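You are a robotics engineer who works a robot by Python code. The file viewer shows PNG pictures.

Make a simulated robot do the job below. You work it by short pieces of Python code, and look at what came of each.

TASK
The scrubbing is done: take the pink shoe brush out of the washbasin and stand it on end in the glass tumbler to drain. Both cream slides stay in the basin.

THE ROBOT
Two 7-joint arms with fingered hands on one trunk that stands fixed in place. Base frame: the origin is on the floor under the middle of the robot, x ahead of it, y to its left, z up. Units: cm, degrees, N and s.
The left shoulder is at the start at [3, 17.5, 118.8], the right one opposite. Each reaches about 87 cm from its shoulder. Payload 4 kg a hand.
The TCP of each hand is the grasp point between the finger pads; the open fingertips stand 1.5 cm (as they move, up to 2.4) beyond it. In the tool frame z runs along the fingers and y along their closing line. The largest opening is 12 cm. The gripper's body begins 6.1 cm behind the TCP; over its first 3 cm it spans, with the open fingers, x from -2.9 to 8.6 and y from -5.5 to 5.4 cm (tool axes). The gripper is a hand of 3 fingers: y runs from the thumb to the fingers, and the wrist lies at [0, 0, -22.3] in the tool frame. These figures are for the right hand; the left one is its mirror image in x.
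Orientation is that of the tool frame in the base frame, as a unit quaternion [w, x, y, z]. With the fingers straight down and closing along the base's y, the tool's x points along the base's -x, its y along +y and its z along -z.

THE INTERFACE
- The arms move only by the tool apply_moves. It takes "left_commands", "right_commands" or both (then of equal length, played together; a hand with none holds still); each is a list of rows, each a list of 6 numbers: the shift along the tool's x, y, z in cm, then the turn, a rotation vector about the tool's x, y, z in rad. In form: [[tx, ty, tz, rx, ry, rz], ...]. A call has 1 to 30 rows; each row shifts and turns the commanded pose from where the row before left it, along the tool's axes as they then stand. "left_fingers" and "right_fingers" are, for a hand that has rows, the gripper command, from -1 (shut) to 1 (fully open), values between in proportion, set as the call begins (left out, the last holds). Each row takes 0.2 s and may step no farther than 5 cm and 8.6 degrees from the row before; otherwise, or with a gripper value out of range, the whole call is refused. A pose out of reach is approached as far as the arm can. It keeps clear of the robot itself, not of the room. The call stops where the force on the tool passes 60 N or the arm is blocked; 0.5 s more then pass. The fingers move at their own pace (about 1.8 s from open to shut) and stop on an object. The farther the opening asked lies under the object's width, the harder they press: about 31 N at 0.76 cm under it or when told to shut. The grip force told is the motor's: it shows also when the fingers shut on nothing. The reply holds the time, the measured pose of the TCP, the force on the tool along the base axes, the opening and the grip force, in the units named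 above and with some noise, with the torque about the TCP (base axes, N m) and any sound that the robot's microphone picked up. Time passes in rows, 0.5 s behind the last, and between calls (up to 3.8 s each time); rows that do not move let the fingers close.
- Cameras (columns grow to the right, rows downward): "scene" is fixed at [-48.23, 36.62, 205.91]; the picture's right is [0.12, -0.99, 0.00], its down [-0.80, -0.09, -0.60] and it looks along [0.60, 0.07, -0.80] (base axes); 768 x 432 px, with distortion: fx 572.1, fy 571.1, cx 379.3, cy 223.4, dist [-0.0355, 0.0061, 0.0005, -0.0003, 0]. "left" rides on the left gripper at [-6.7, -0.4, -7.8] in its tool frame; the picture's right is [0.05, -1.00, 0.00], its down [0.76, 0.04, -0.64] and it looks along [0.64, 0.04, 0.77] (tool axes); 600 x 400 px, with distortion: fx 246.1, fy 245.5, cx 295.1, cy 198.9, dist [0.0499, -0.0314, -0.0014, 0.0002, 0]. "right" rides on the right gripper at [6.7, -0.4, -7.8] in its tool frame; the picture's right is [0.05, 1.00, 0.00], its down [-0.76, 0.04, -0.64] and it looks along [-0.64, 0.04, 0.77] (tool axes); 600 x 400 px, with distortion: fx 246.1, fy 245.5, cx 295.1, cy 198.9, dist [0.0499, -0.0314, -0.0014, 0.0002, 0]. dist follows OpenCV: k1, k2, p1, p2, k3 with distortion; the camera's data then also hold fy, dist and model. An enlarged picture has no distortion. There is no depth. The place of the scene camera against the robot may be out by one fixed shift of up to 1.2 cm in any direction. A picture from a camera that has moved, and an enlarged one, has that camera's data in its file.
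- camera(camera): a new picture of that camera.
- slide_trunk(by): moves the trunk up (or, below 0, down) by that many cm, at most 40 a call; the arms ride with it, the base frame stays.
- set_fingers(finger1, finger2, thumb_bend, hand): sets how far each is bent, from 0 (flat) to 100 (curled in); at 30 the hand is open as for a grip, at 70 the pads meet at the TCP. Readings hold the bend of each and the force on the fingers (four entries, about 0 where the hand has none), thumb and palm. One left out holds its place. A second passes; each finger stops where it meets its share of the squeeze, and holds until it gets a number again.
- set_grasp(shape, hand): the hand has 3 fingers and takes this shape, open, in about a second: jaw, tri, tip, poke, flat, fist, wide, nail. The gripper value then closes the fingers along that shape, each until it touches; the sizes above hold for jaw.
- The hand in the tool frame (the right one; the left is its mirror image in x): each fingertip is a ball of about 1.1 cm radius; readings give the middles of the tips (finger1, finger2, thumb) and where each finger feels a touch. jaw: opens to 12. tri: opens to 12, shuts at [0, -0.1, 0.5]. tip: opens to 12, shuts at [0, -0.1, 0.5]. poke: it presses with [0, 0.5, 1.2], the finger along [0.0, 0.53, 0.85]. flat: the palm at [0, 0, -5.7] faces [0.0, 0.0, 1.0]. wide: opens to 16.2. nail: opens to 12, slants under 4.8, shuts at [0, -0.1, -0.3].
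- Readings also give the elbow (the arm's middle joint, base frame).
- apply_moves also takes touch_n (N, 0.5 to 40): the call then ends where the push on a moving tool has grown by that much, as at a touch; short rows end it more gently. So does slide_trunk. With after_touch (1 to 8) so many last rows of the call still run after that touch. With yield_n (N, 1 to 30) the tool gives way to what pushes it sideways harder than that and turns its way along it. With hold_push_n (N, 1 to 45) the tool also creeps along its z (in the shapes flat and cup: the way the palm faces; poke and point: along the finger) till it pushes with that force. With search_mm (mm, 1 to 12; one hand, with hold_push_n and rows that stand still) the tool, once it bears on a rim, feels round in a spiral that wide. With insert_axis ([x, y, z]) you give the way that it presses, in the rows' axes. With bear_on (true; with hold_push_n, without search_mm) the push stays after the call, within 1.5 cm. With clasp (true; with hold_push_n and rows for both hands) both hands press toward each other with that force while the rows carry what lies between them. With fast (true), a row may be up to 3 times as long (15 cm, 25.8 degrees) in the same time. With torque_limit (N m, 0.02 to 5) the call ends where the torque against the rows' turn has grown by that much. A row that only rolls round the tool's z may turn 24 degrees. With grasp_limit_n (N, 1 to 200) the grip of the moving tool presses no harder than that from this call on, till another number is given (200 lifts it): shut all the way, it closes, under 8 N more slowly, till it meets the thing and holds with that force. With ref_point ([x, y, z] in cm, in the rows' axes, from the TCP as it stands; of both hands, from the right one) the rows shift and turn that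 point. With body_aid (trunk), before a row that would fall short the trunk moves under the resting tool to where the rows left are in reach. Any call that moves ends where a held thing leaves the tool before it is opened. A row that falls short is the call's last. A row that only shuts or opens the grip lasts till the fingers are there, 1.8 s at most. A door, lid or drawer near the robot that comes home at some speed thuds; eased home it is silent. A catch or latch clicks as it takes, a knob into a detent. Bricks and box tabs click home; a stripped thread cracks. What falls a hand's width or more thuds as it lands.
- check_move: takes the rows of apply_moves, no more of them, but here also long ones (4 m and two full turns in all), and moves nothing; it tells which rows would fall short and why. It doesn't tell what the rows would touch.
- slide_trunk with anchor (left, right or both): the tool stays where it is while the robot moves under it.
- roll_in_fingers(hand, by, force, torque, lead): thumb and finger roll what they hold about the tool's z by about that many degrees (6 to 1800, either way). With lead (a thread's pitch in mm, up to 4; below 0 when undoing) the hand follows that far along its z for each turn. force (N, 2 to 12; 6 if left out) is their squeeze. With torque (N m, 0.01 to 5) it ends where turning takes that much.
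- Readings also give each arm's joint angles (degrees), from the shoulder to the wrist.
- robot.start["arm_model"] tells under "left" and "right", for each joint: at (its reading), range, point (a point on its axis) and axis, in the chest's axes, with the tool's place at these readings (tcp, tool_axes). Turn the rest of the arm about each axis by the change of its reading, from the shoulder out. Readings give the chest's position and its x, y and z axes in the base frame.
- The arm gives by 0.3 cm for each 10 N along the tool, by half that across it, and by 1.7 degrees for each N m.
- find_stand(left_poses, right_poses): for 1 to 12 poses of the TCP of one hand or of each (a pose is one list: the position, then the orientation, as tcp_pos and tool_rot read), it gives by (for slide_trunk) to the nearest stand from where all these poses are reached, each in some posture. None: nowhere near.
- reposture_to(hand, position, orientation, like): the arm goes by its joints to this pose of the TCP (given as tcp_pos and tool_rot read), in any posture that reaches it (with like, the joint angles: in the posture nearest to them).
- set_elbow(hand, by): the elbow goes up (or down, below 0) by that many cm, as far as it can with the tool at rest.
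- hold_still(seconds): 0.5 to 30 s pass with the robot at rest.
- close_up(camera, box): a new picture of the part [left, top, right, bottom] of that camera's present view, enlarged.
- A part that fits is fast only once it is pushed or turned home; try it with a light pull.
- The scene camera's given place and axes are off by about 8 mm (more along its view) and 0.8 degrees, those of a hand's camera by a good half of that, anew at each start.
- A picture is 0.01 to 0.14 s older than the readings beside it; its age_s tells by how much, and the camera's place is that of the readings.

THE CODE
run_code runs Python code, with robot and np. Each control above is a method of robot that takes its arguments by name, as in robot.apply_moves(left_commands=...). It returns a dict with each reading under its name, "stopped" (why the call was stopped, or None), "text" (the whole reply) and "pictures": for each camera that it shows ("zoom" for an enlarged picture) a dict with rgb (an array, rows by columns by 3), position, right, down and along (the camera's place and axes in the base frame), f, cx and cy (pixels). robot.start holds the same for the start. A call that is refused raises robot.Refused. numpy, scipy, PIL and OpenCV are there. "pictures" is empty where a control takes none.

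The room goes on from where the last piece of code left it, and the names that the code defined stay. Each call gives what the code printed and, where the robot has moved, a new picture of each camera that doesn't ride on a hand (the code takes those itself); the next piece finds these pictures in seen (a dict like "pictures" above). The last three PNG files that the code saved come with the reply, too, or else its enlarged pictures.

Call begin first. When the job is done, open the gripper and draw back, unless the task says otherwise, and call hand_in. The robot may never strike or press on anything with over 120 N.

Request:
begin()

```text
The code runs in /workdir/runs/start0.
clock: 0.0
left_tcp_pos: [28.79, 34.21, 109.53]
left_tool_rot: [0.001, 0.0, 1.0, 0.0]
left_force: [1.2, -0.1, 0.1]
left_torque: [0.01, 0.0, 0.03]
left_gripper_width: 12.03
left_grasp_force: 0.2
left_shape: jaw
left_bend: [30.0, 30.0, 30.0]
left_finger forces: [0.0, 0.0, 0.1, 0.0, 0.0, 0.0]
left_fingertips: [[-1.45, 7.15, 0.49], [1.49, 7.11, 0.51], [-0.05, -7.26, 0.33]]
left_joint angles: [5.0, -4.1, -17.8, 130.5, -26.7, 48.5, 84.2]
left_elbow: [3.4, 30.44, 149.62]
right_tcp_pos: [37.98, 0.03, 109.48]
right_tool_rot: [0.0, 0.0, 1.0, 0.0]
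right_force: [0.0, 0.6, 0.9]
right_torque: [-0.02, 0.01, -0.02]
right_gripper_width: 12.01
right_grasp_force: 0.0
right_shape: jaw
right_bend: [30.0, 30.0, 30.0]
right_finger forces: [0.0, 0.0, 0.0, 0.0, 0.0, 0.0]
right_fingertips: [[1.59, 7.03, 0.54], [-1.54, 7.01, 0.45], [-0.03, -7.28, 0.35]]
right_joint angles: [-37.2, 27.8, -7.6, 113.7, -17.9, 50.3, -47.0]
right_elbow: [18.34, -16.77, 148.63]
trunk travel left (down, up): [-25.0, 29.0]
chest position: [-0.03, 0.06, 118.81]
chest axes: [[1.0, 0.0, -0.0003], [0.0, 1.0, -0.0001], [0.0003, 0.0001, 1.0]]
at 0 s; pictures: scene
```

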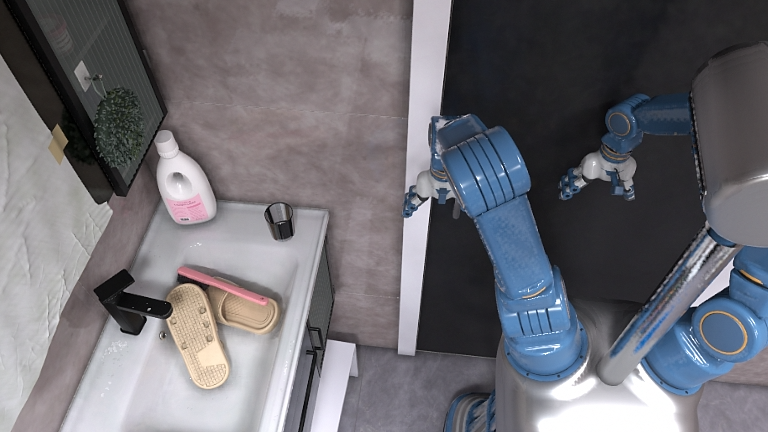

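```python
import json, pprint
from PIL import Image
s = robot.start
for k,v in s.items():
    if k not in ('pictures','text'):
        print(k, v)
p=s['pictures']['scene']
print({k:v for k,v in p.items() if k!='rgb'})
r = robot.close_up(camera='scene', box=[130,180,340,400])
z=r['pictures']['zoom']
print({k:v for k,v in z.items() if k!='rgb'}, z['rgb'].shape)
Image.fromarray(z['rgb']).save('a.png')
r = robot.close_up(camera='scene', box=[165,245,295,335])
z2=r['pictures']['zoom']
Image.fromarray(z2['rgb']).save('b.png')
r = robot.camera(camera='left')
l=r['pictures']['left']
Image.fromarray(l['rgb']).save('c.png')
print({k:v for k,v in l.items() if k!='rgb'})
```

```text
stopped None
clock 0.0
left_tcp_pos [28.79, 34.21, 109.53]
left_tool_rot [0.001, 0.0, 1.0, 0.0]
left_force [1.2, -0.1, 0.1]
left_torque [0.01, 0.0, 0.03]
left_gripper_width 12.03
left_grasp_force 0.2
left_shape jaw
left_bend [30.0, 30.0, 30.0]
left_finger forces [0.0, 0.0, 0.1, 0.0, 0.0, 0.0]
left_fingertips [[-1.45, 7.15, 0.49], [1.49, 7.11, 0.51], [-0.05, -7.26, 0.33]]
left_joint angles [5.0, -4.1, -17.8, 130.5, -26.7, 48.5, 84.2]
left_elbow [3.4, 30.44, 149.62]
right_tcp_pos [37.98, 0.03, 109.48]
right_tool_rot [0.0, 0.0, 1.0, 0.0]
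right_force [0.0, 0.6, 0.9]
right_torque [-0.02, 0.01, -0.02]
right_gripper_width 12.01
right_grasp_force 0.0
right_shape jaw
right_bend [30.0, 30.0, 30.0]
right_finger forces [0.0, 0.0, 0.0, 0.0, 0.0, 0.0]
right_fingertips [[1.59, 7.03, 0.54], [-1.54, 7.01, 0.45], [-0.03, -7.28, 0.35]]
right_joint angles [-37.2, 27.8, -7.6, 113.7, -17.9, 50.3, -47.0]
right_elbow [18.34, -16.77, 148.63]
trunk travel left (down, up) [-25.0, 29.0]
chest position [-0.03, 0.06, 118.81]
chest axes [[1.0, 0.0, -0.0003], [0.0, 1.0, -0.0001], [0.0003, 0.0001, 1.0]]
arm_model {'left': {'at': [5.02, -4.1, -17.78, 130.55, -26.72, 48.48, 84.2], 'range': [[-129.0, 129.0], [-84.0, 118.0], [-147.0, 147.0], [2.0, 147.0], [-164.0, 164.0], [-115.0, 115.0], [-172.0, 172.0]], 'point': [[2.97, 12.01, -15.01], [2.97, 17.49, 0.02], [2.26, 20.85, 9.4], [3.9, 30.07, 31.03], [13.18, 32.64, 26.92], [28.75, 34.22, 13.08], [28.75, 34.22, 6.08]], 'axis': [[-0.0002, 0.3429, 0.9394], [-0.0874, 0.9358, -0.3416], [0.0714, -0.3361, -0.9391], [-0.3866, 0.8586, -0.3367], [-0.7451, -0.0756, 0.6627], [-0.1009, 0.9949, 0.0001], [-0.0003, -0.0001, 1.0]], 'slides': [False, False, False, False, False, False, False], 'tcp': [28.76, 34.22, -9.18], 'tool_axes': [[-1.0, 0.0002, -0.0003], [0.0002, 1.0, 0.0001], [0.0003, 0.0001, -1.0]]}, 'right': {'at': [-37.17, 27.83, -7.64, 113.75, -17.89, 50.31, -47.03], 'range': [[-129.0, 129.0], [-84.0, 118.0], [-147.0, 147.0], [2.0, 147.0], [-164.0, 164.0], [-115.0, 115.0], [-172.0, 172.0]], 'point': [[2.97, -12.02, -15.01], [2.97, -17.51, 0.02], [6.68, -17.89, 9.28], [18.15, -16.78, 29.85], [26.04, -10.94, 26.21], [37.8, 0.03, 12.88], [37.8, 0.03, 5.88]], 'axis': [[0.0002, 0.343, -0.9394], [-0.6042, 0.7486, 0.2731], [0.3718, -0.0383, 0.9275], [-0.5051, 0.8299, 0.2368], [0.5631, 0.5249, -0.6383],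 [-0.6817, 0.7317, 0.0003], [0.0002, 0.0005, -1.0]], 'slides': [False, False, False, False, False, False, False], 'tcp': [37.81, 0.04, -9.38], 'tool_axes': [[-1.0, -0.0001, -0.0002], [-0.0001, 1.0, 0.0005], [0.0002, 0.0005, -1.0]]}}
{'position': array([-48.23,  36.62, 205.91]), 'right': array([ 0.1169, -0.9931,  0.    ]), 'down': array([-0.7951, -0.0936, -0.5992]), 'along': array([ 0.5951,  0.07  , -0.8006]), 'f': 572.1, 'cx': 379.3, 'cy': 223.4, 'fy': 571.1, 'dist': array([-0.0355,  0.0061,  0.0005, -0.0003,  0.    ]), 'model': 'radial', 'age_s': 0.101}
{'position': array([-48.23,  36.62, 205.91]), 'right': array([ 0.1169, -0.9931,  0.    ]), 'down': array([-0.7951, -0.0936, -0.5992]), 'along': array([ 0.5951,  0.07  , -0.8006]), 'f': 1120.4, 'cx': 668.8, 'cy': 85.7, 'age_s': 0.101} (435, 768, 3)
{'position': array([ 35.45,  33.85, 117.39]), 'right': array([-0.0555, -0.9984, -0.    ]), 'down': array([-0.7643,  0.0424,  0.6434]), 'along': array([-0.6424,  0.0358, -0.7655]), 'f': 246.1, 'cx': 295.1, 'cy': 198.9, 'fy': 245.5, 'dist': array([ 0.0499, -0.0314, -0.0014,  0.0002,  0.    ]), 'model': 'radial', 'age_s': 0.127}
at 0 s; pictures: a.png, b.png, c.png
```

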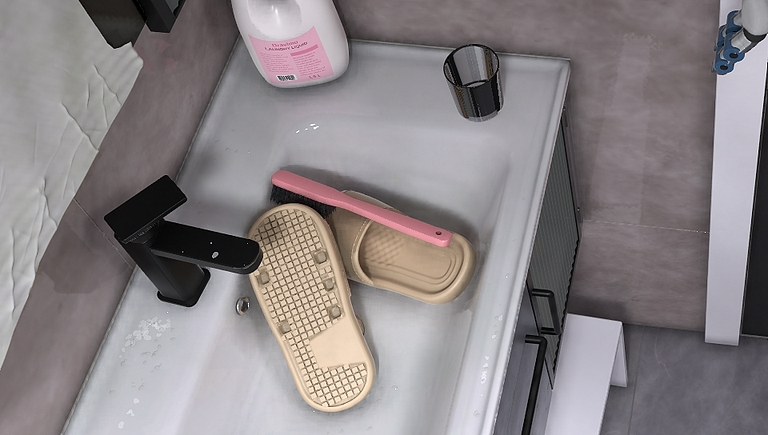

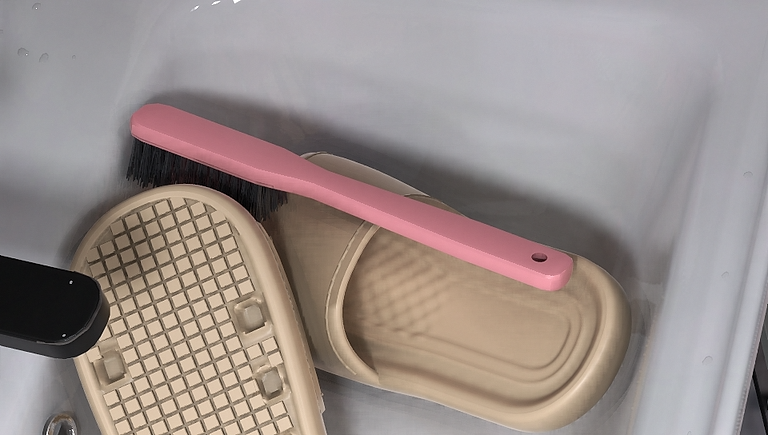

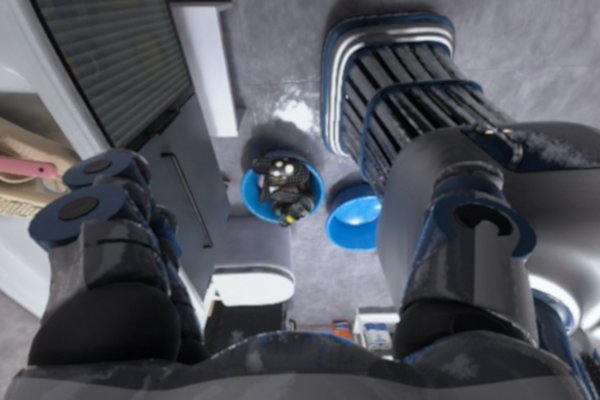

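```python
import cv2
from scipy.spatial.transform import Rotation as Rot
np.set_printoptions(precision=2, suppress=True)
def ray(p,u,v):
    f=p['f']; fy=p.get('fy',f)
    if 'dist' in p and p['dist'] is not None:
        K=np.array([[f,0,p['cx']],[0,fy,p['cy']],[0,0,1]])
        x,y=cv2.undistortPoints(np.array([[[u,v]]],float),K,np.array(p['dist'],float))[0,0]
    else:
        x=(u-p['cx'])/f; y=(v-p['cy'])/fy
    d=np.array(p['right'])*x+np.array(p['down'])*y+np.array(p['along'])
    return np.array(p['position'],float), d/np.linalg.norm(d)
def onz(p,u,v,z):
    o,d=ray(p,u,v); return o+d*(z-o[2])/d[2]
def proj(p,X):
    X=np.atleast_2d(X)-np.array(p['position'])
    c=np.stack([X@p['right'],X@p['down'],X@p['along']],1)
    f=p['f']; fy=p.get('fy',f)
    K=np.array([[f,0,p['cx']],[0,fy,p['cy']],[0,0,1]])
    d=np.array(p['dist'],float) if 'dist' in p else np.zeros(5)
    return cv2.projectPoints(c,np.zeros(3),np.zeros(3),K,d)[0][:,0]
def tri(obs):
    A=np.zeros((3,3));b=np.zeros(3);rs=[]
    for p,u,v in obs:
        o,d=ray(p,u,v);M=np.eye(3)-np.outer(d,d);A+=M;b+=M@o;rs.append((o,M))
    X=np.linalg.solve(A,b)
    return X,[round(float(np.linalg.norm(M@(X-o))),2) for o,M in rs]
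S0=p
for zz in (75,80,85,90):
    print(zz)
    for n,(u,v) in dict(tb=(282,233),tt=(279,213),head=(181,270),hend=(265,301),cornerR=(328,210),cornerL=(160,197),front=(283,431),tap=(168,309),tapbase=(131,328),bottle=(190,220)).items():
        print('  ',n,onz(S0,u,v,zz))
print(tri([(z2,539,258),(l,38,170)]))
```

```text
75
   tb [42.5  74.97 75.  ]
   tt [49.43 77.4  75.  ]
   head [27.16 99.48 75.  ]
   hend [20.55 74.61 75.  ]
   cornerR [52.18 63.46 75.  ]
   cornerL [ 51.23 114.03  75.  ]
   front [-11.65  62.79  75.  ]
   tap [15.25 99.01 75.  ]
   tapbase [  8.87 106.57  75.  ]
   bottle [ 43.93 102.38  75.  ]
80
   tb [39.03 73.5  80.  ]
   tt [45.7  75.84 80.  ]
   head [24.28 97.07 80.  ]
   hend [17.93 73.16 80.  ]
   cornerR [48.34 62.44 80.  ]
   cornerL [ 47.43 111.07  80.  ]
   front [-13.05  61.79  80.  ]
   tap [12.83 96.63 80.  ]
   tapbase [  6.69 103.9   80.  ]
   bottle [40.41 99.87 80.  ]
85
   tb [35.57 72.04 85.  ]
   tt [41.97 74.28 85.  ]
   head [21.4  94.67 85.  ]
   hend [15.3  71.71 85.  ]
   cornerR [44.51 61.41 85.  ]
   cornerL [ 43.63 108.11  85.  ]
   front [-14.44  60.79  85.  ]
   tap [10.4  94.24 85.  ]
   tapbase [  4.51 101.23  85.  ]
   bottle [36.89 97.35 85.  ]
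90
   tb [32.1  70.57 90.  ]
   tt [38.24 72.73 90.  ]
   head [18.52 92.27 90.  ]
   hend [12.67 70.26 90.  ]
   cornerR [40.67 60.39 90.  ]
   cornerL [ 39.83 105.16  90.  ]
   front [-15.84  59.79  90.  ]
   tap [ 7.98 91.86 90.  ]
   tapbase [ 2.33 98.56 90.  ]
   bottle [33.37 94.84 90.  ]
(array([16.26, 73.1 , 85.42]), [0.78, 0.78])
at 0 s; pictures: none, as the robot has not moved
```

```python
print('wall foot',onz(S0,360,345,0),onz(S0,405,354,0),onz(S0,470,357,0))
last={'r':robot.start}
def q2R(q): return Rot.from_quat([q[1],q[2],q[3],q[0]]).as_matrix()
def R2q(R):
    q=Rot.from_matrix(R).as_quat(); return [float(q[3]),float(q[0]),float(q[1]),float(q[2])]
def pose(r=None):
    r=r or last['r']; return np.array(r['left_tcp_pos'],float), q2R(r['left_tool_rot'])
def rows_to(P0,R0,P1,R1,step=3.0,ang=6.0):
    rv=Rot.from_matrix(R0.T@R1).as_rotvec()
    n=int(max(1,np.ceil(np.linalg.norm(P1-P0)/step),np.ceil(np.degrees(np.linalg.norm(rv))/ang)))
    rows=[];R=R0.copy();dR=Rot.from_rotvec(rv/n).as_matrix()
    for i in range(n):
        t=R.T@((P1-P0)/n); rows.append([float(x) for x in list(t)+list(rv/n)]); R=R@dR
    return rows
def show(r):
    print('stopped',r.get('stopped'),'| pos',r['left_tcp_pos'],'rot',r['left_tool_rot'],'F',r['left_force'],'T',r['left_torque'],'w',r['left_gripper_width'],'gf',r['left_grasp_force'])
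    print('   joints',r['left_joint angles'],'elbow',r['left_elbow'],'chest',r['chest position'], 'ff', r['left_finger forces'])
    for k in r:
        if 'sound' in k or 'heard' in k: print('   ',k,r[k])
def go(P,R=None,step=3.0,ang=6.0,**kw):
    P0,R0=pose(); R=R0 if R is None else R
    rows=rows_to(P0,R0,np.array(P,float),R,step,ang)
    for i in range(0,len(rows),30):
        r=robot.apply_moves(left_commands=rows[i:i+30],**kw); last['r']=r
        if r['stopped']: break
    show(r); return r
def chk(P,R=None,step=5.0,ang=8.5):
    P0,R0=pose(); R=R0 if R is None else R
    rows=rows_to(P0,R0,np.array(P,float),R,step,ang)
    r=robot.check_move(left_commands=rows); print(r['text']); return r
def Rz(a): return Rot.from_euler('z',a,degrees=True).as_matrix()
def Rx(a): return Rot.from_euler('x',a,degrees=True).as_matrix()
def Ry(a): return Rot.from_euler('y',a,degrees=True).as_matrix()
Rd=np.diag([-1.,1,-1])
def cam(name,fn=None):
    c=robot.camera(camera=name)['pictures'][name]
    if fn: Image.fromarray(c['rgb']).save(fn)
    return c
def zoom(name,box,fn=None):
    c=robot.close_up(camera=name,box=[int(b) for b in box])['pictures']['zoom']
    if fn: Image.fromarray(c['rgb']).save(fn)
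    return c
chk([26,62,112],Rd)
chk([22,70,112],Rz(75)@Rd)
chk([22,70,112],Rz(-105)@Rd)
```

```text
wall foot [45.29 55.16  0.  ] [43.6  37.47  0.  ] [45.24 12.59  0.  ]
every row is in reach
left fingertips at the last pose, as now bent (base frame): [[27.5, 69.1, 111.6], [24.5, 69.1, 111.6], [26.0, 54.8, 111.8]]
every row is in reach
left fingertips at the last pose, as now bent (base frame): [[15.6, 73.3, 111.6], [14.8, 70.4, 111.6], [29.0, 68.2, 111.8]]
every row is in reach
left fingertips at the last pose, as now bent (base frame): [[28.5, 66.7, 111.6], [29.3, 69.6, 111.6], [15.1, 71.9, 111.8]]
at 0 s; pictures: scene
```

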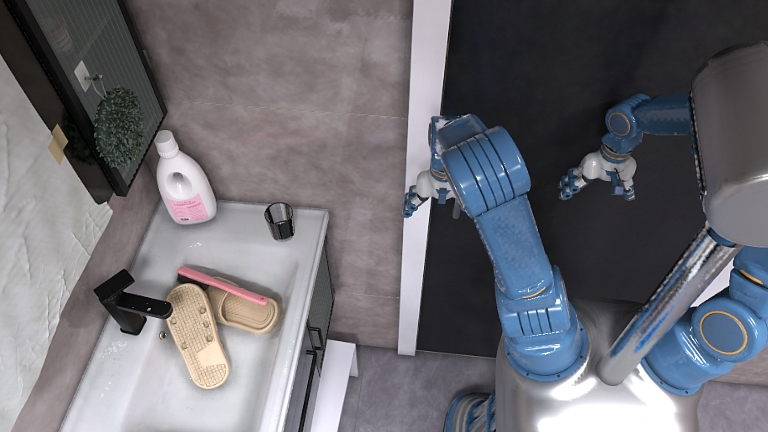

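```python
go([26,68,110],Rd)
c1=cam('left','a.png')
print({k:v for k,v in c1.items() if k!='rgb'})
```

```text
stopped None | pos [26.09, 68.41, 110.13] rot [0.0, 0.001, 1.0, -0.002] F [-0.3, 0.2, 0.4] T [-0.03, 0.02, 0.0] w 12.03 gf 0.0
   joints [43.0, 28.8, -31.3, 66.7, 7.8, 69.4, 19.8] elbow [15.54, 40.49, 139.79] chest [-0.03, 0.07, 118.81] ff [0.1, 0.0, 0.0, 0.0, 0.1, 0.0]
{'position': array([ 32.8 ,  67.88, 117.74]), 'right': array([-0.06, -1.  ,  0.  ]), 'down': array([-0.76,  0.04,  0.64]), 'along': array([-0.64,  0.03, -0.76]), 'f': 246.1, 'cx': 295.1, 'cy': 198.9, 'fy': 245.5, 'dist': array([ 0.05, -0.03, -0.  ,  0.  ,  0.  ]), 'model': 'radial', 'age_s': 0.121}
at 3 s; pictures: scene, a.png
```

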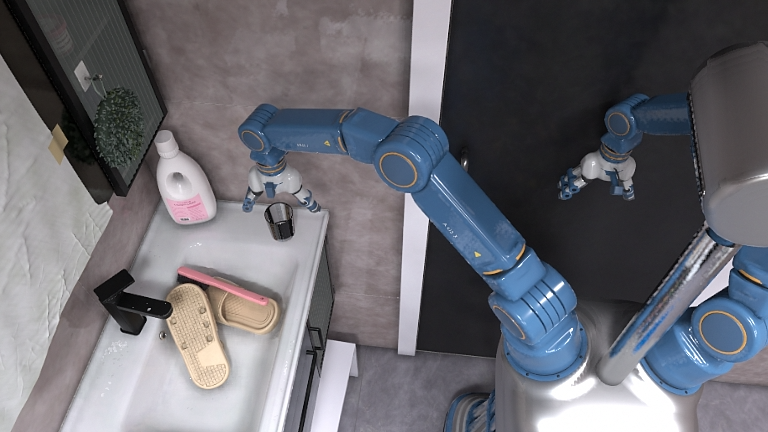

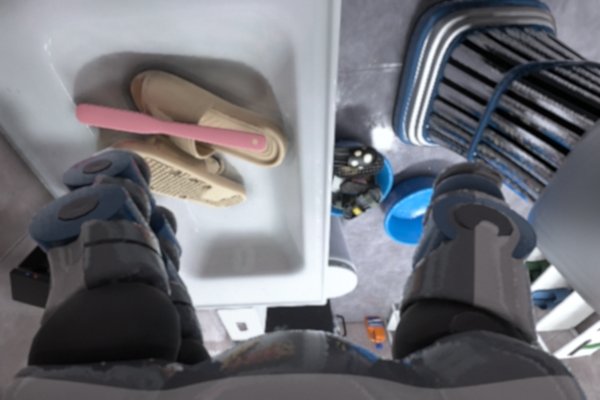

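```python
c1z=zoom('left',[60,50,300,210],'a.png')
go([26,80,108],Rd)
c2=cam('left','b.png')
c2z=zoom('left',[150,40,420,220],'c.png')
```

```text
stopped None | pos [26.06, 76.41, 108.6] rot [0.0, 0.0, 1.0, 0.0] F [0.3, -0.7, -0.2] T [-0.02, 0.02, -0.03] w 12.03 gf 0.1
   joints [62.0, 54.1, -26.9, 15.3, 16.3, 93.1, 19.1] elbow [15.01, 48.01, 125.99] chest [0.03, -0.16, 118.85] ff [0.0, 0.0, 0.0, 0.1, 0.0, 0.0]
at 4 s; pictures: scene, a.png, b.png, c.png
```

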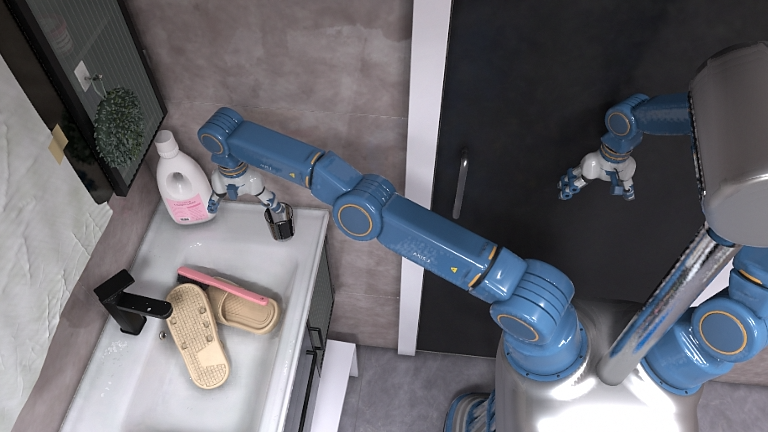

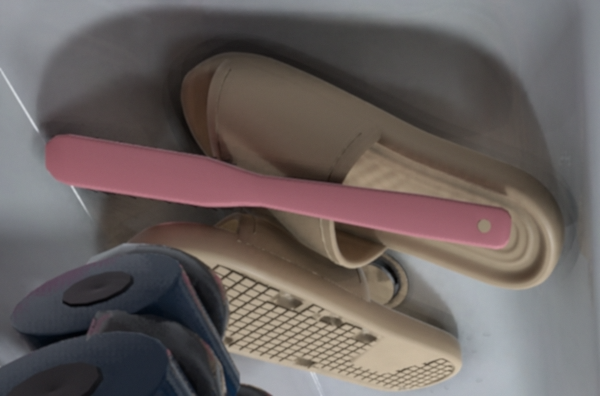

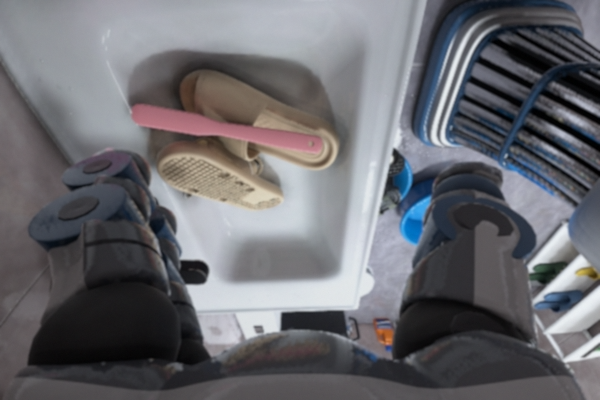

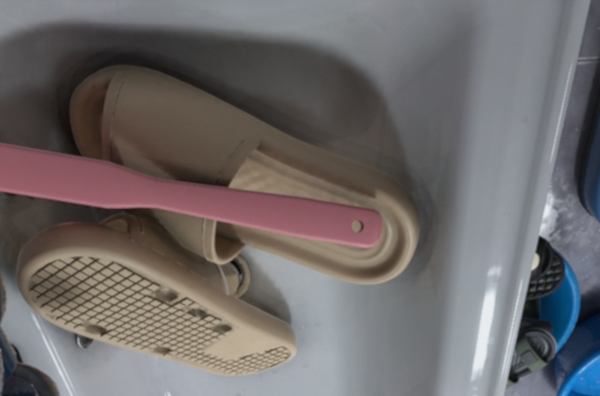

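```python
print('hole',tri([(z2,539,258),(c1z,484,226),(c2z,357,226)]))
print('hole hand only',tri([(c1z,484,226),(c2z,357,226)]))
c2y=zoom('left',[110,50,350,210],'a.png')
print('head tip',tri([(z2,135,115),(c1z,47,155),(c2,132,113)]))
print('neck',tri([(z2,325,180),(c1z,270,190),(c2z,165,193)]))
go([22,60,108],Rd)
tz=zoom('scene',[245,190,317,250],'b.png')
print({k:v for k,v in tz.items() if k!='rgb'})
```

```text
hole (array([16.13, 74.08, 84.21]), [1.23, 0.61, 0.62])
hole hand only (array([15.99, 74.68, 84.3 ]), [0.0, 0.0])
head tip (array([21.93, 96.3 , 85.49]), [1.0, 0.43, 0.57])
neck (array([19.25, 85.63, 84.97]), [1.0, 0.43, 0.57])
stopped None | pos [21.71, 60.23, 107.78] rot [0.0, 0.0, 1.0, 0.0] F [0.7, 0.6, -0.1] T [0.03, -0.01, 0.02] w 12.03 gf 0.1
   joints [34.4, 14.1, -33.8, 96.9, -0.3, 52.8, 24.0] elbow [10.87, 35.65, 145.66] chest [0.03, -0.11, 118.84] ff [0.1, 0.0, 0.0, 0.0, 0.1, 0.0]
{'position': array([-48.23,  36.62, 205.91]), 'right': array([ 0.12, -0.99,  0.  ]), 'down': array([-0.8 , -0.09, -0.6 ]), 'along': array([ 0.6 ,  0.07, -0.8 ]), 'f': 4135.2, 'cx': 1095.4, 'cy': 242.1, 'age_s': 0.13}
at 6 s; pictures: scene, a.png, b.png
```

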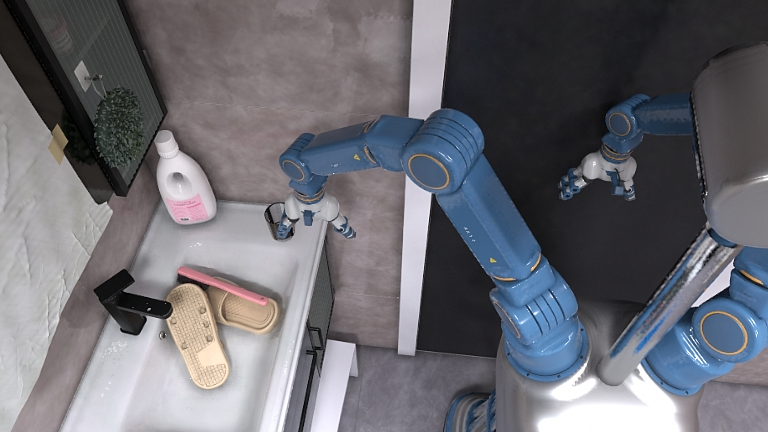

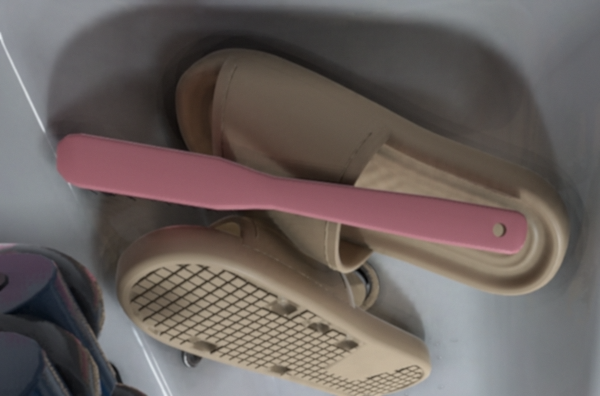

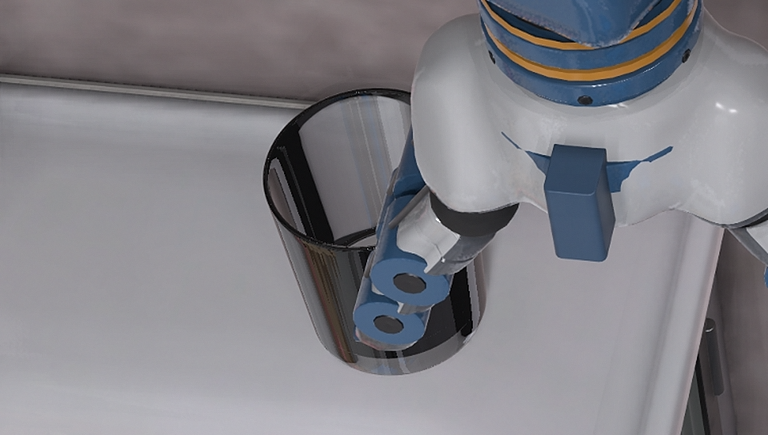

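```python
def Rt(yaw,phi,roll=0):
    h=np.array([np.cos(np.radians(yaw)),np.sin(np.radians(yaw)),0]); Z=np.array([0,0,1.])
    s_,c_=np.sin(np.radians(phi)),np.cos(np.radians(phi))
    zt=h*s_-Z*c_; xt=-(h*c_+Z*s_); yt=np.cross(zt,xt)
    return np.stack([xt,yt,zt],1)@Rz(roll)
chk([30,62,108],Rt(75,60))
for ph in (15,20,25,30):
  for P in ([18.5,83.5,84.5],[19.2,86,84.5],[19.8,88,84.7]):
    r=robot.find_stand(left_poses=[P+R2q(Rt(75,ph))]); print(ph,P,r['text'][:200])
```

```text
every row is in reach
left fingertips at the last pose, as now bent (base frame): [[23.6, 64.8, 109.2], [23.2, 63.4, 106.6], [37.2, 60.3, 108.0]]
15 [18.5, 83.5, 84.5] by: None
15 [19.2, 86, 84.5] by: None
15 [19.8, 88, 84.7] by: None
20 [18.5, 83.5, 84.5] by: -10.0
20 [19.2, 86, 84.5] by: None
20 [19.8, 88, 84.7] by: None
25 [18.5, 83.5, 84.5] by: -10.0
25 [19.2, 86, 84.5] by: -10.0
25 [19.8, 88, 84.7] by: None
30 [18.5, 83.5, 84.5] by: -10.0
30 [19.2, 86, 84.5] by: -10.0
30 [19.8, 88, 84.7] by: None
at 6 s; pictures: scene
```

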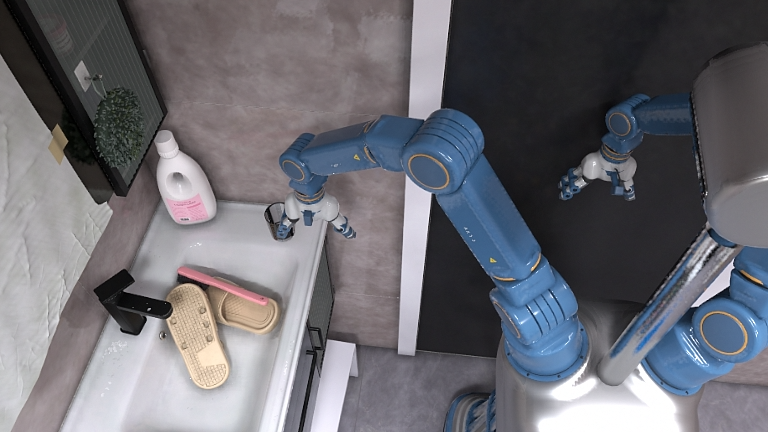

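```python
go([29,62,108],Rt(75,55))
t1=cam('left','a.png')
print(proj(t1,[36,72,90]))
tz=zoom('scene',[245,190,317,250],'b.png')
```

```text
stopped None | pos [29.14, 61.84, 108.06] rot [0.366, -0.541, 0.702, 0.285] F [0.4, 0.1, 0.2] T [0.02, -0.01, 0.02] w 12.03 gf 0.0
   joints [-16.1, 33.9, -79.8, 128.6, 10.7, -24.3, 111.1] elbow [22.32, 25.08, 144.93] chest [0.03, 0.08, 118.76] ff [0.0, 0.0, 0.0, 0.1, 0.1, 0.0]
[[332.28 145.29]]
at 10 s; pictures: scene, a.png, b.png
```

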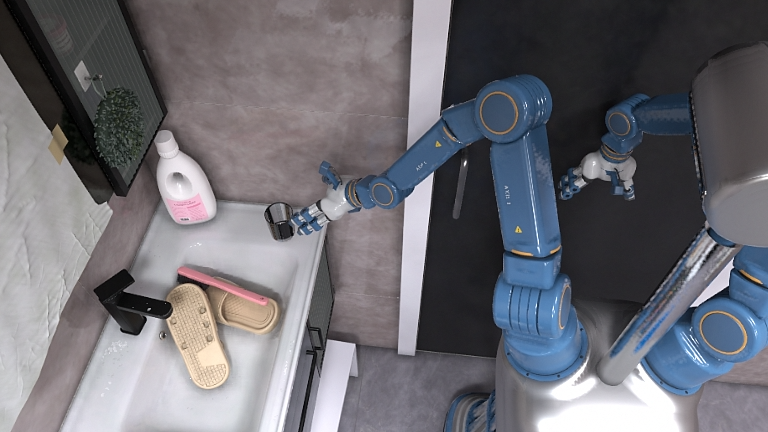

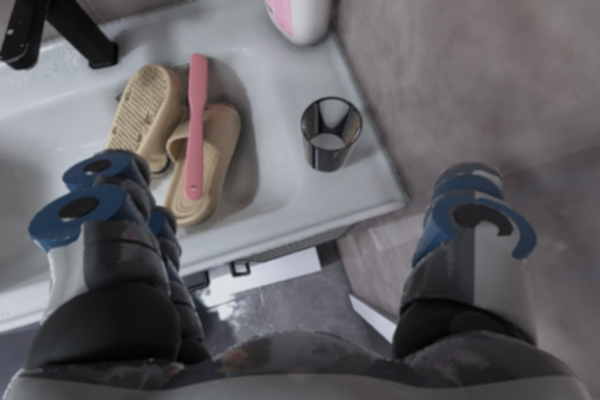

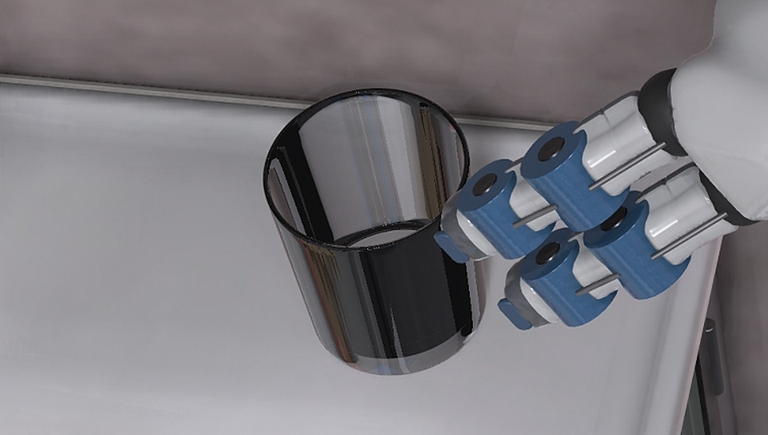

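```python
t1z=zoom('left',[265,90,400,180],'a.png')
t1b=zoom('left',[60,40,345,230],'b.png')
go([31,72,106],Rt(75,55))
t2=cam('left')
u,v=proj(t2,[36,72,91])[0]
t2z=zoom('left',[u-75,v-50,u+75,v+50],'c.png')
```

```text
stopped None | pos [31.02, 72.1, 106.0] rot [0.368, -0.541, 0.703, 0.279] F [-0.7, -1.1, 0.0] T [0.0, 0.01, 0.02] w 12.03 gf 0.1
   joints [11.5, 35.3, -60.3, 107.6, 3.1, -18.1, 113.8] elbow [22.6, 33.37, 140.88] chest [0.0, 0.08, 118.76] ff [0.0, 0.0, 0.1, 0.0, 0.1, 0.1]
at 11 s; pictures: scene, a.png, b.png, c.png
```

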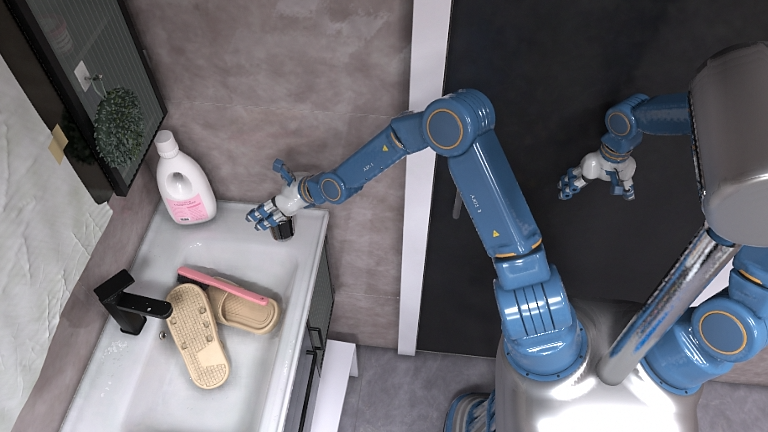

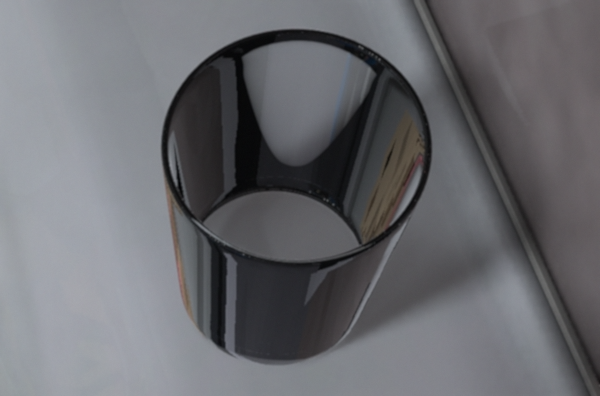

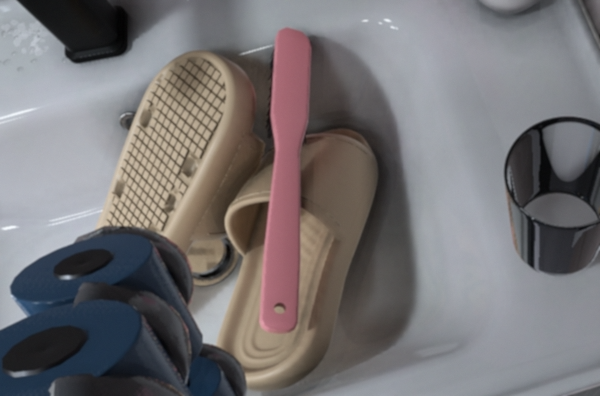

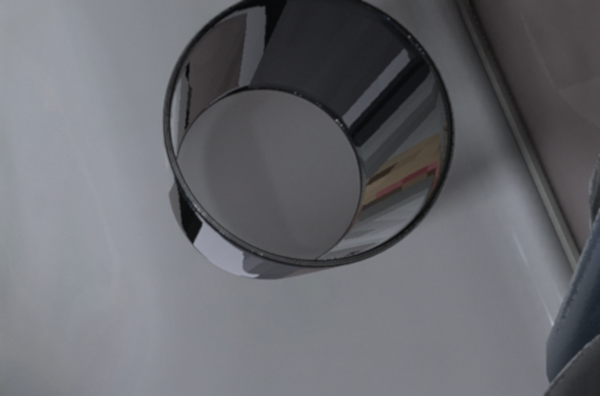

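```python
from scipy.optimize import least_squares
def fitc(obs,x0):
    def f(x):
        res=[]
        for p_,pts in obs:
            for u,v in pts:
                X=onz(p_,u,v,x[2]); res.append(np.hypot(X[0]-x[0],X[1]-x[1])-x[3])
        return res
    s_=least_squares(f,x0); return s_.x, np.abs(s_.fun).max()
rim1=[(162,150),(300,29),(432,160),(290,264),(200,64),(400,74),(400,222),(190,218)]
rim2=[(163,125),(454,125),(310,267),(203,30),(422,42),(420,220),(200,218)]
rimS=[(263,182),(365,88),(470,163),(350,252),(295,115),(440,108),(290,232)]
print('rim hand',fitc([(t1z,rim1),(t2z,rim2)],[36,72,95,3.5]))
print('rim all',fitc([(t1z,rim1),(t2z,rim2),(tz,rimS)],[36,72,95,3.5]))
fl1=[(203,220),(230,200),(275,190),(320,199),(358,240)]
fl2=[(178,160),(262,89),(361,180),(330,250),(205,112),(335,120)]
print('floor',fitc([(t1z,fl1),(t2z,fl2)],[36,72,86,3]))
print('hole',tri([(t1b,279,308),(c1z,484,226),(c2z,357,226)]))
print('head tip',tri([(t1b,293,29),(c1z,47,155),(c2y,57,157)]))
print('scene hole',onz(z2,539,258,84.3))
```

```text
rim hand (array([36.35, 73.69, 92.28,  3.53]), np.float64(0.21981532032413975))
rim all (array([36.12, 72.96, 92.94,  3.45]), np.float64(1.1386606692139392))
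floor (array([36.41, 73.66, 84.77,  2.97]), np.float64(0.1881129897413225))
hole (array([15.76, 74.68, 83.67]), [0.19, 0.14, 0.09])
head tip (array([21.43, 98.15, 83.87]), [0.12, 0.12, 0.12])
scene hole [16.21 72.81 84.3 ]
at 11 s; pictures: none, as the robot has not moved
```

```python
go([20,72,104],Rt(75,55))
go([18,76,98],Rt(75,55))
v1=cam('left','a.png')
def zb(c,X,hw,fn=None):
    u,v=proj(c,X)[0]; hh=hw*2/3
    u=min(max(u,hw),600-hw); v=min(max(v,hh),400-hh)
    return zoom('left',[u-hw,v-hh,u+hw,v+hh],fn)
v1a=zb(v1,[17,79,84],105,'b.png')
v1b=zb(v1,[20,91,84],105,'c.png')
```

```text
stopped None | pos [20.06, 71.77, 104.04] rot [0.364, -0.539, 0.706, 0.281] F [-0.1, -0.1, 0.1] T [0.01, 0.01, 0.01] w 12.03 gf 0.1
   joints [24.7, 27.8, -56.4, 118.9, -12.5, -31.4, 117.1] elbow [17.23, 36.61, 142.38] chest [0.05, 0.08, 118.8] ff [0.0, 0.0, 0.0, 0.0, 0.0, 0.0]
stopped None | pos [18.08, 76.01, 98.02] rot [0.368, -0.538, 0.704, 0.282] F [-0.8, -0.9, -0.7] T [-0.01, 0.0, 0.04] w 12.03 gf 0.0
   joints [39.7, 39.4, -48.3, 109.0, -17.2, -36.9, 125.3] elbow [19.1, 41.41, 135.89] chest [0.02, 0.05, 118.83] ff [0.0, 0.1, 0.1, 0.1, 0.0, 0.0]
at 14 s; pictures: scene, a.png, b.png, c.png
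```

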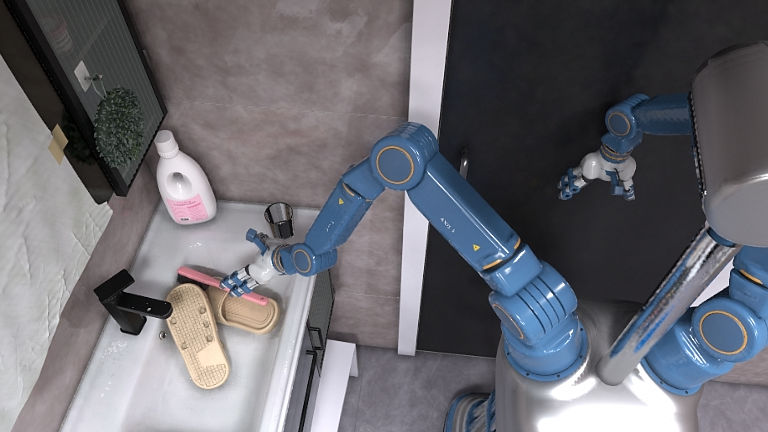

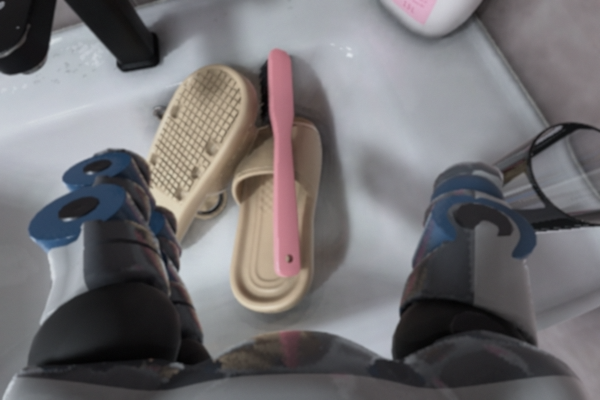

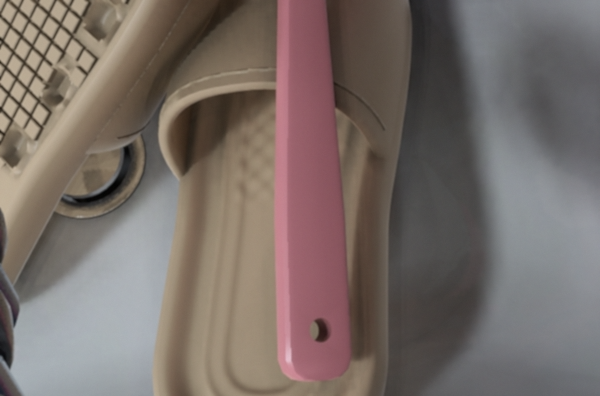

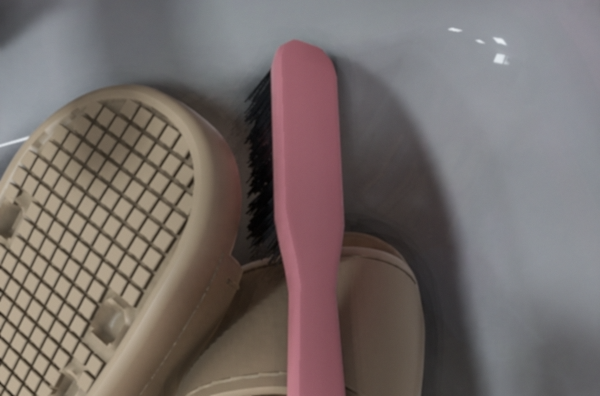

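```python
go([9,75,98],Rt(75,55))
v2=cam('left','a.png')
v2a=zb(v2,[17,79,83],105,'b.png')
v2b=zb(v2,[20,91,84],105,'c.png')
```

```text
stopped None | pos [8.77, 75.1, 98.08] rot [0.368, -0.538, 0.704, 0.282] F [-0.3, -0.1, -0.6] T [0.0, 0.04, 0.0] w 12.03 gf 0.1
   joints [51.5, 36.3, -47.6, 114.2, -28.9, -46.9, 127.8] elbow [14.38, 43.95, 136.27] chest [0.02, 0.1, 118.81] ff [0.1, 0.1, 0.0, 0.0, 0.1, 0.0]
at 15 s; pictures: scene, a.png, b.png, c.png
```

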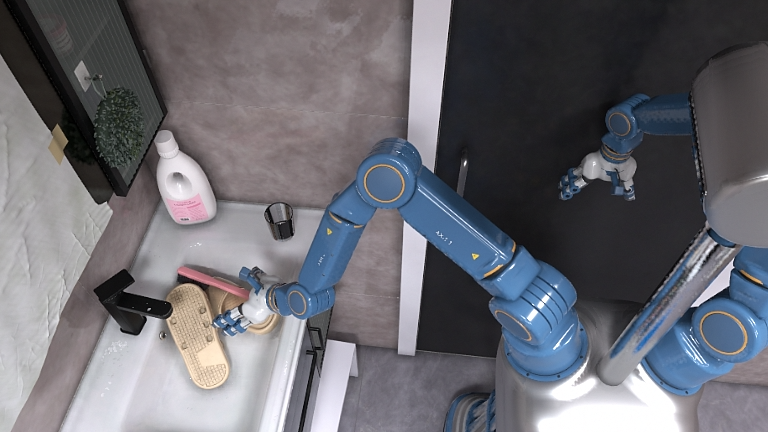

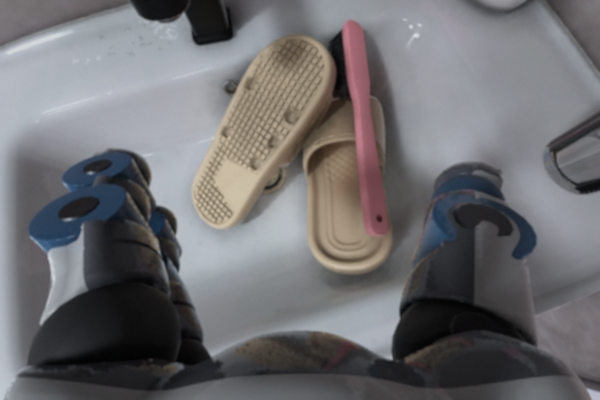

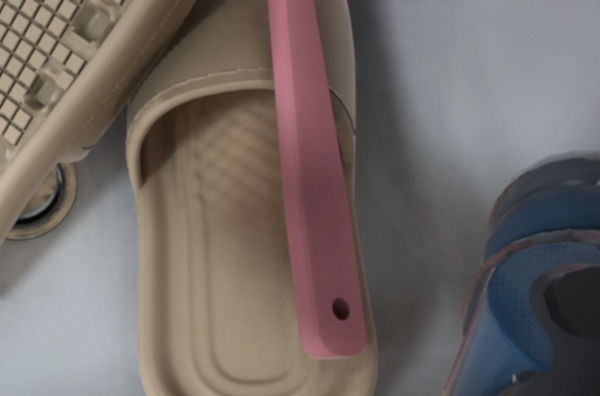

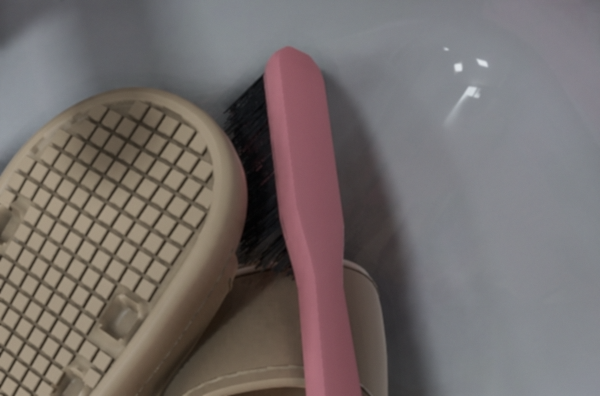

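```python
H,e=tri([(t1b,279,308),(v1a,318,329),(v2a,340,308)]);print('hole',H,e)
T,e=tri([(t1b,293,29),(v1b,296,41),(v2b,290,48)]);print('tip',T,e)
print('end',tri([(t1b,279,331),(v1a,319,378),(v2a,343,356)]))
print('neck -x edge',tri([(v1b,302,290),(v2b,318,290)]))
print('strap right end',tri([(v1a,385,130),(v2a,356,120)]))
print('strap left bottom',tri([(v1a,180,178),(v2a,138,190)]))
print('heel',tri([(v1,268,311),(v2,348,273)]))
print('tap tip',tri([(v1,25,70),(v2,160,18)]), tri([(z,255,258),(t1,18,63)]))
def pink(c):
    a=c['rgb'].astype(float); return (a[...,0]>a[...,1]*1.27)&(a[...,2]>a[...,1]*1.02)&(a[...,0]>70)
ax=(T-H)/np.linalg.norm(T-H); lat=np.cross(ax,[0,0,1]); lat/=np.linalg.norm(lat); up=np.cross(lat,ax)
print(ax,lat,up)
views=dict(c1z=c1z,c2y=c2y,t1b=t1b,v1a=v1a,v2a=v2a,v1b=v1b,v2b=v2b)
tiles=[]
g=np.linspace(-3,3,241); A,B=np.meshgrid(g,-g)
for s_ in (1,4,7,15,19):
    X=H+ax*s_+A.reshape(-1,1)*lat+B.reshape(-1,1)*up
    acc=np.zeros(len(X));n=0
    for k,c in views.items():
        uv=proj(c,X); m=pink(c); h_,w_=m.shape
        c0=proj(c,H+ax*s_)[0]
        if not(5<c0[0]<w_-5 and 5<c0[1]<h_-5): continue
        u=np.clip(uv[:,0].round().astype(int),0,w_-1);v=np.clip(uv[:,1].round().astype(int),0,h_-1)
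        acc+=m[v,u];n+=1
    im=((acc/n)**2*255).reshape(241,241).astype(np.uint8); im[::40,:]=100; im[:,::40]=100
    tiles.append(im)
Image.fromarray(np.hstack(tiles)).save('a.png')
```

```text
hole [16.24 74.54 84.14] [0.25, 0.09, 0.16]
tip [21.69 97.33 84.74] [0.22, 0.12, 0.1]
end (array([15.81, 73.02, 83.82]), [0.25, 0.09, 0.15])
neck -x edge (array([18.9 , 86.71, 84.39]), [0.11, 0.11])
strap right end (array([20.86, 81.69, 81.21]), [0.32, 0.32])
strap left bottom (array([11.84, 83.08, 77.66]), [0.02, 0.02])
heel (array([12.42, 70.37, 79.65]), [0.09, 0.09])
tap tip (array([ 3.85, 90.65, 95.18]), [0.01, 0.01]) (array([ 4.51, 88.58, 96.82]), [0.35, 0.35])
[0.23 0.97 0.03] [ 0.97 -0.23  0.  ] [-0.01 -0.02  1.  ]
at 15 s; pictures: a.png
```

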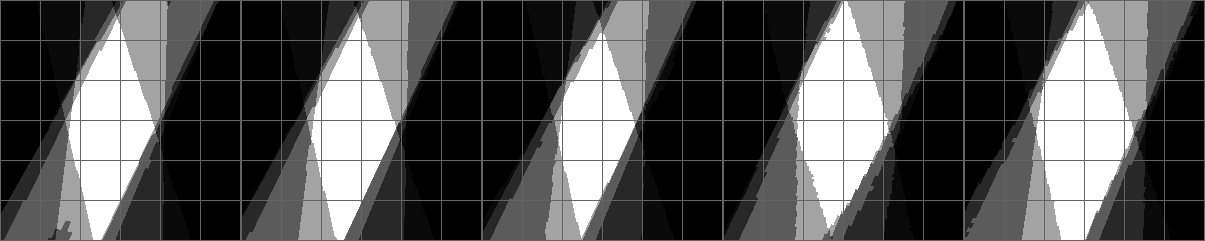

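```python
def Rg(r,phi):
    r_,p_=np.radians(r),np.radians(phi)
    n=up*np.cos(r_)+lat*np.sin(r_)
    zt=-n*np.cos(p_)+ax*np.sin(p_); xt=ax*np.cos(p_)+n*np.sin(p_)
    return np.stack([xt,np.cross(zt,xt),zt],1)
G=H+3.3*ax-0.23*lat-0.44*up
print(G)
for r_ in (15,20,27):
  for ph in (0,5,10):
    R_=Rg(r_,ph)
    print(r_,ph,robot.find_stand(left_poses=[list(G)+R2q(R_),list(G-8*R_[:,2])+R2q(R_)])['text'])
go([16,66,108],Rt(75,30))
go([17,64,110],Rd)
chk([17,64,110],Rg(10,5))
```

```text
[16.78 77.81 83.79]
15 0 by: None
15 5 by: -10.0
15 10 by: -10.0
20 0 by: None
20 5 by: -10.0
20 10 by: -10.0
27 0 by: None
27 5 by: -10.0
27 10 by: -10.0
stopped None | pos [15.95, 66.1, 107.96] rot [0.204, -0.591, 0.765, 0.155] F [0.5, 0.0, -0.2] T [0.0, 0.01, -0.01] w 12.03 gf 0.0
   joints [91.1, 4.0, 19.0, 115.7, -31.6, 13.2, 118.9] elbow [4.37, 34.23, 147.86] chest [0.04, 0.1, 118.73] ff [0.0, 0.0, 0.0, 0.1, 0.0, 0.0]
stopped None | pos [17.13, 64.01, 110.15] rot [-0.001, 0.002, 1.0, 0.001] F [0.8, -0.3, -0.1] T [0.03, 0.03, 0.02] w 12.03 gf 0.0
   joints [98.2, 14.6, 34.7, 89.8, -19.0, 60.5, 30.9] elbow [3.33, 39.02, 144.37] chest [0.05, 0.09, 118.75] ff [0.0, 0.0, 0.0, 0.1, 0.1, 0.0]
every row is in reach
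left fingertips at the last pose, as now bent (base frame): [[23.5, 61.1, 108.1], [24.2, 64.0, 108.4], [10.1, 65.8, 110.9]]
at 20 s; pictures: scene
```

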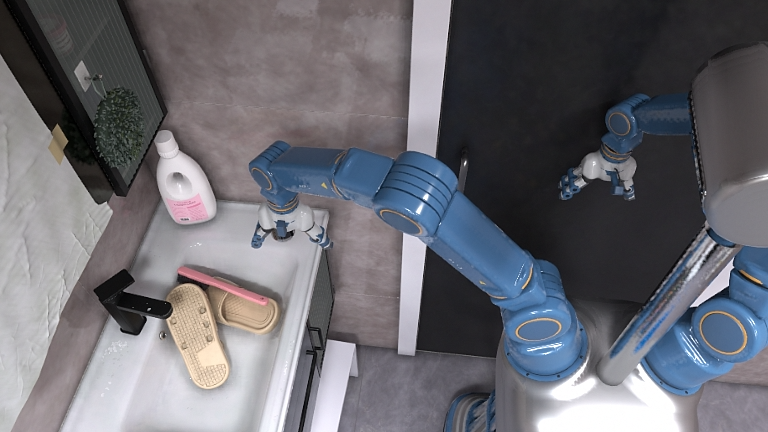

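```python
RG=Rg(21,7)
go([19,66,110],RG,left_fingers=-0.25)
r=robot.slide_trunk(by=-10); last['r']=r; show(r); print(r['right_tcp_pos'], r['left_fingertips'])
chk(G-11*RG[:,2],RG)
```

```text
stopped None | pos [19.12, 66.11, 109.95] rot [-0.188, 0.775, 0.601, -0.057] F [0.2, 0.0, -0.2] T [-0.01, -0.01, -0.05] w 4.48 gf 0.1
   joints [91.0, 21.1, 43.8, 88.9, -53.8, 69.9, -44.8] elbow [5.46, 41.46, 142.02] chest [0.04, 0.09, 118.68] ff [0.0, 0.0, 0.1, 0.1, 0.0, 0.0]
stopped None | pos [19.16, 66.23, 100.06] rot [-0.186, 0.775, 0.602, -0.056] F [0.6, -0.4, -0.6] T [0.02, 0.02, 0.0] w 4.48 gf 0.0
   joints [91.3, 21.2, 44.2, 88.9, -54.0, 70.0, -44.5] elbow [5.26, 41.26, 131.86] chest [-0.09, -0.03, 108.64] ff [0.0, 0.0, 0.0, 0.0, 0.1, 0.0]
[37.75, 0.12, 99.47] [[-1.48, 3.34, 0.54], [1.47, 3.34, 0.47], [0.03, -3.55, 0.42]]
every row is in reach
left fingertips at the last pose, as now bent (base frame): [[22.6, 73.2, 92.0], [23.4, 76.1, 92.4], [16.9, 76.1, 94.7]]
at 26 s; pictures: scene
```

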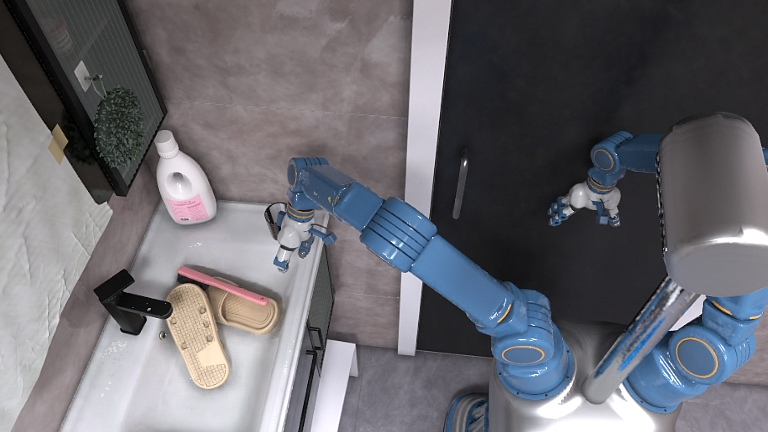

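```python
go(G-11*RG[:,2],RG,step=2)
w1=cam('left','a.png')
print(proj(w1,[H,T,G]))
w1a=zb(w1,G,120,'b.png')
print(proj(w1a,[H,G]))
zoom('scene',[170,210,350,345],'c.png');
```

```text
stopped None | pos [19.98, 75.04, 93.83] rot [-0.189, 0.776, 0.599, -0.057] F [0.1, 0.0, 0.8] T [0.04, 0.02, -0.01] w 4.48 gf 0.1
   joints [83.2, 39.8, 38.0, 64.3, -60.9, 73.0, -52.4] elbow [8.13, 47.49, 123.19] chest [-0.09, -0.04, 108.63] ff [0.0, 0.0, 0.0, 0.0, 0.0, 0.0]
[[291.77  67.45]
 [303.06 254.25]
 [295.36 112.21]]
[[291.8   85.79]
 [300.74 195.67]]
at 28 s; pictures: scene, a.png, b.png, c.png
```

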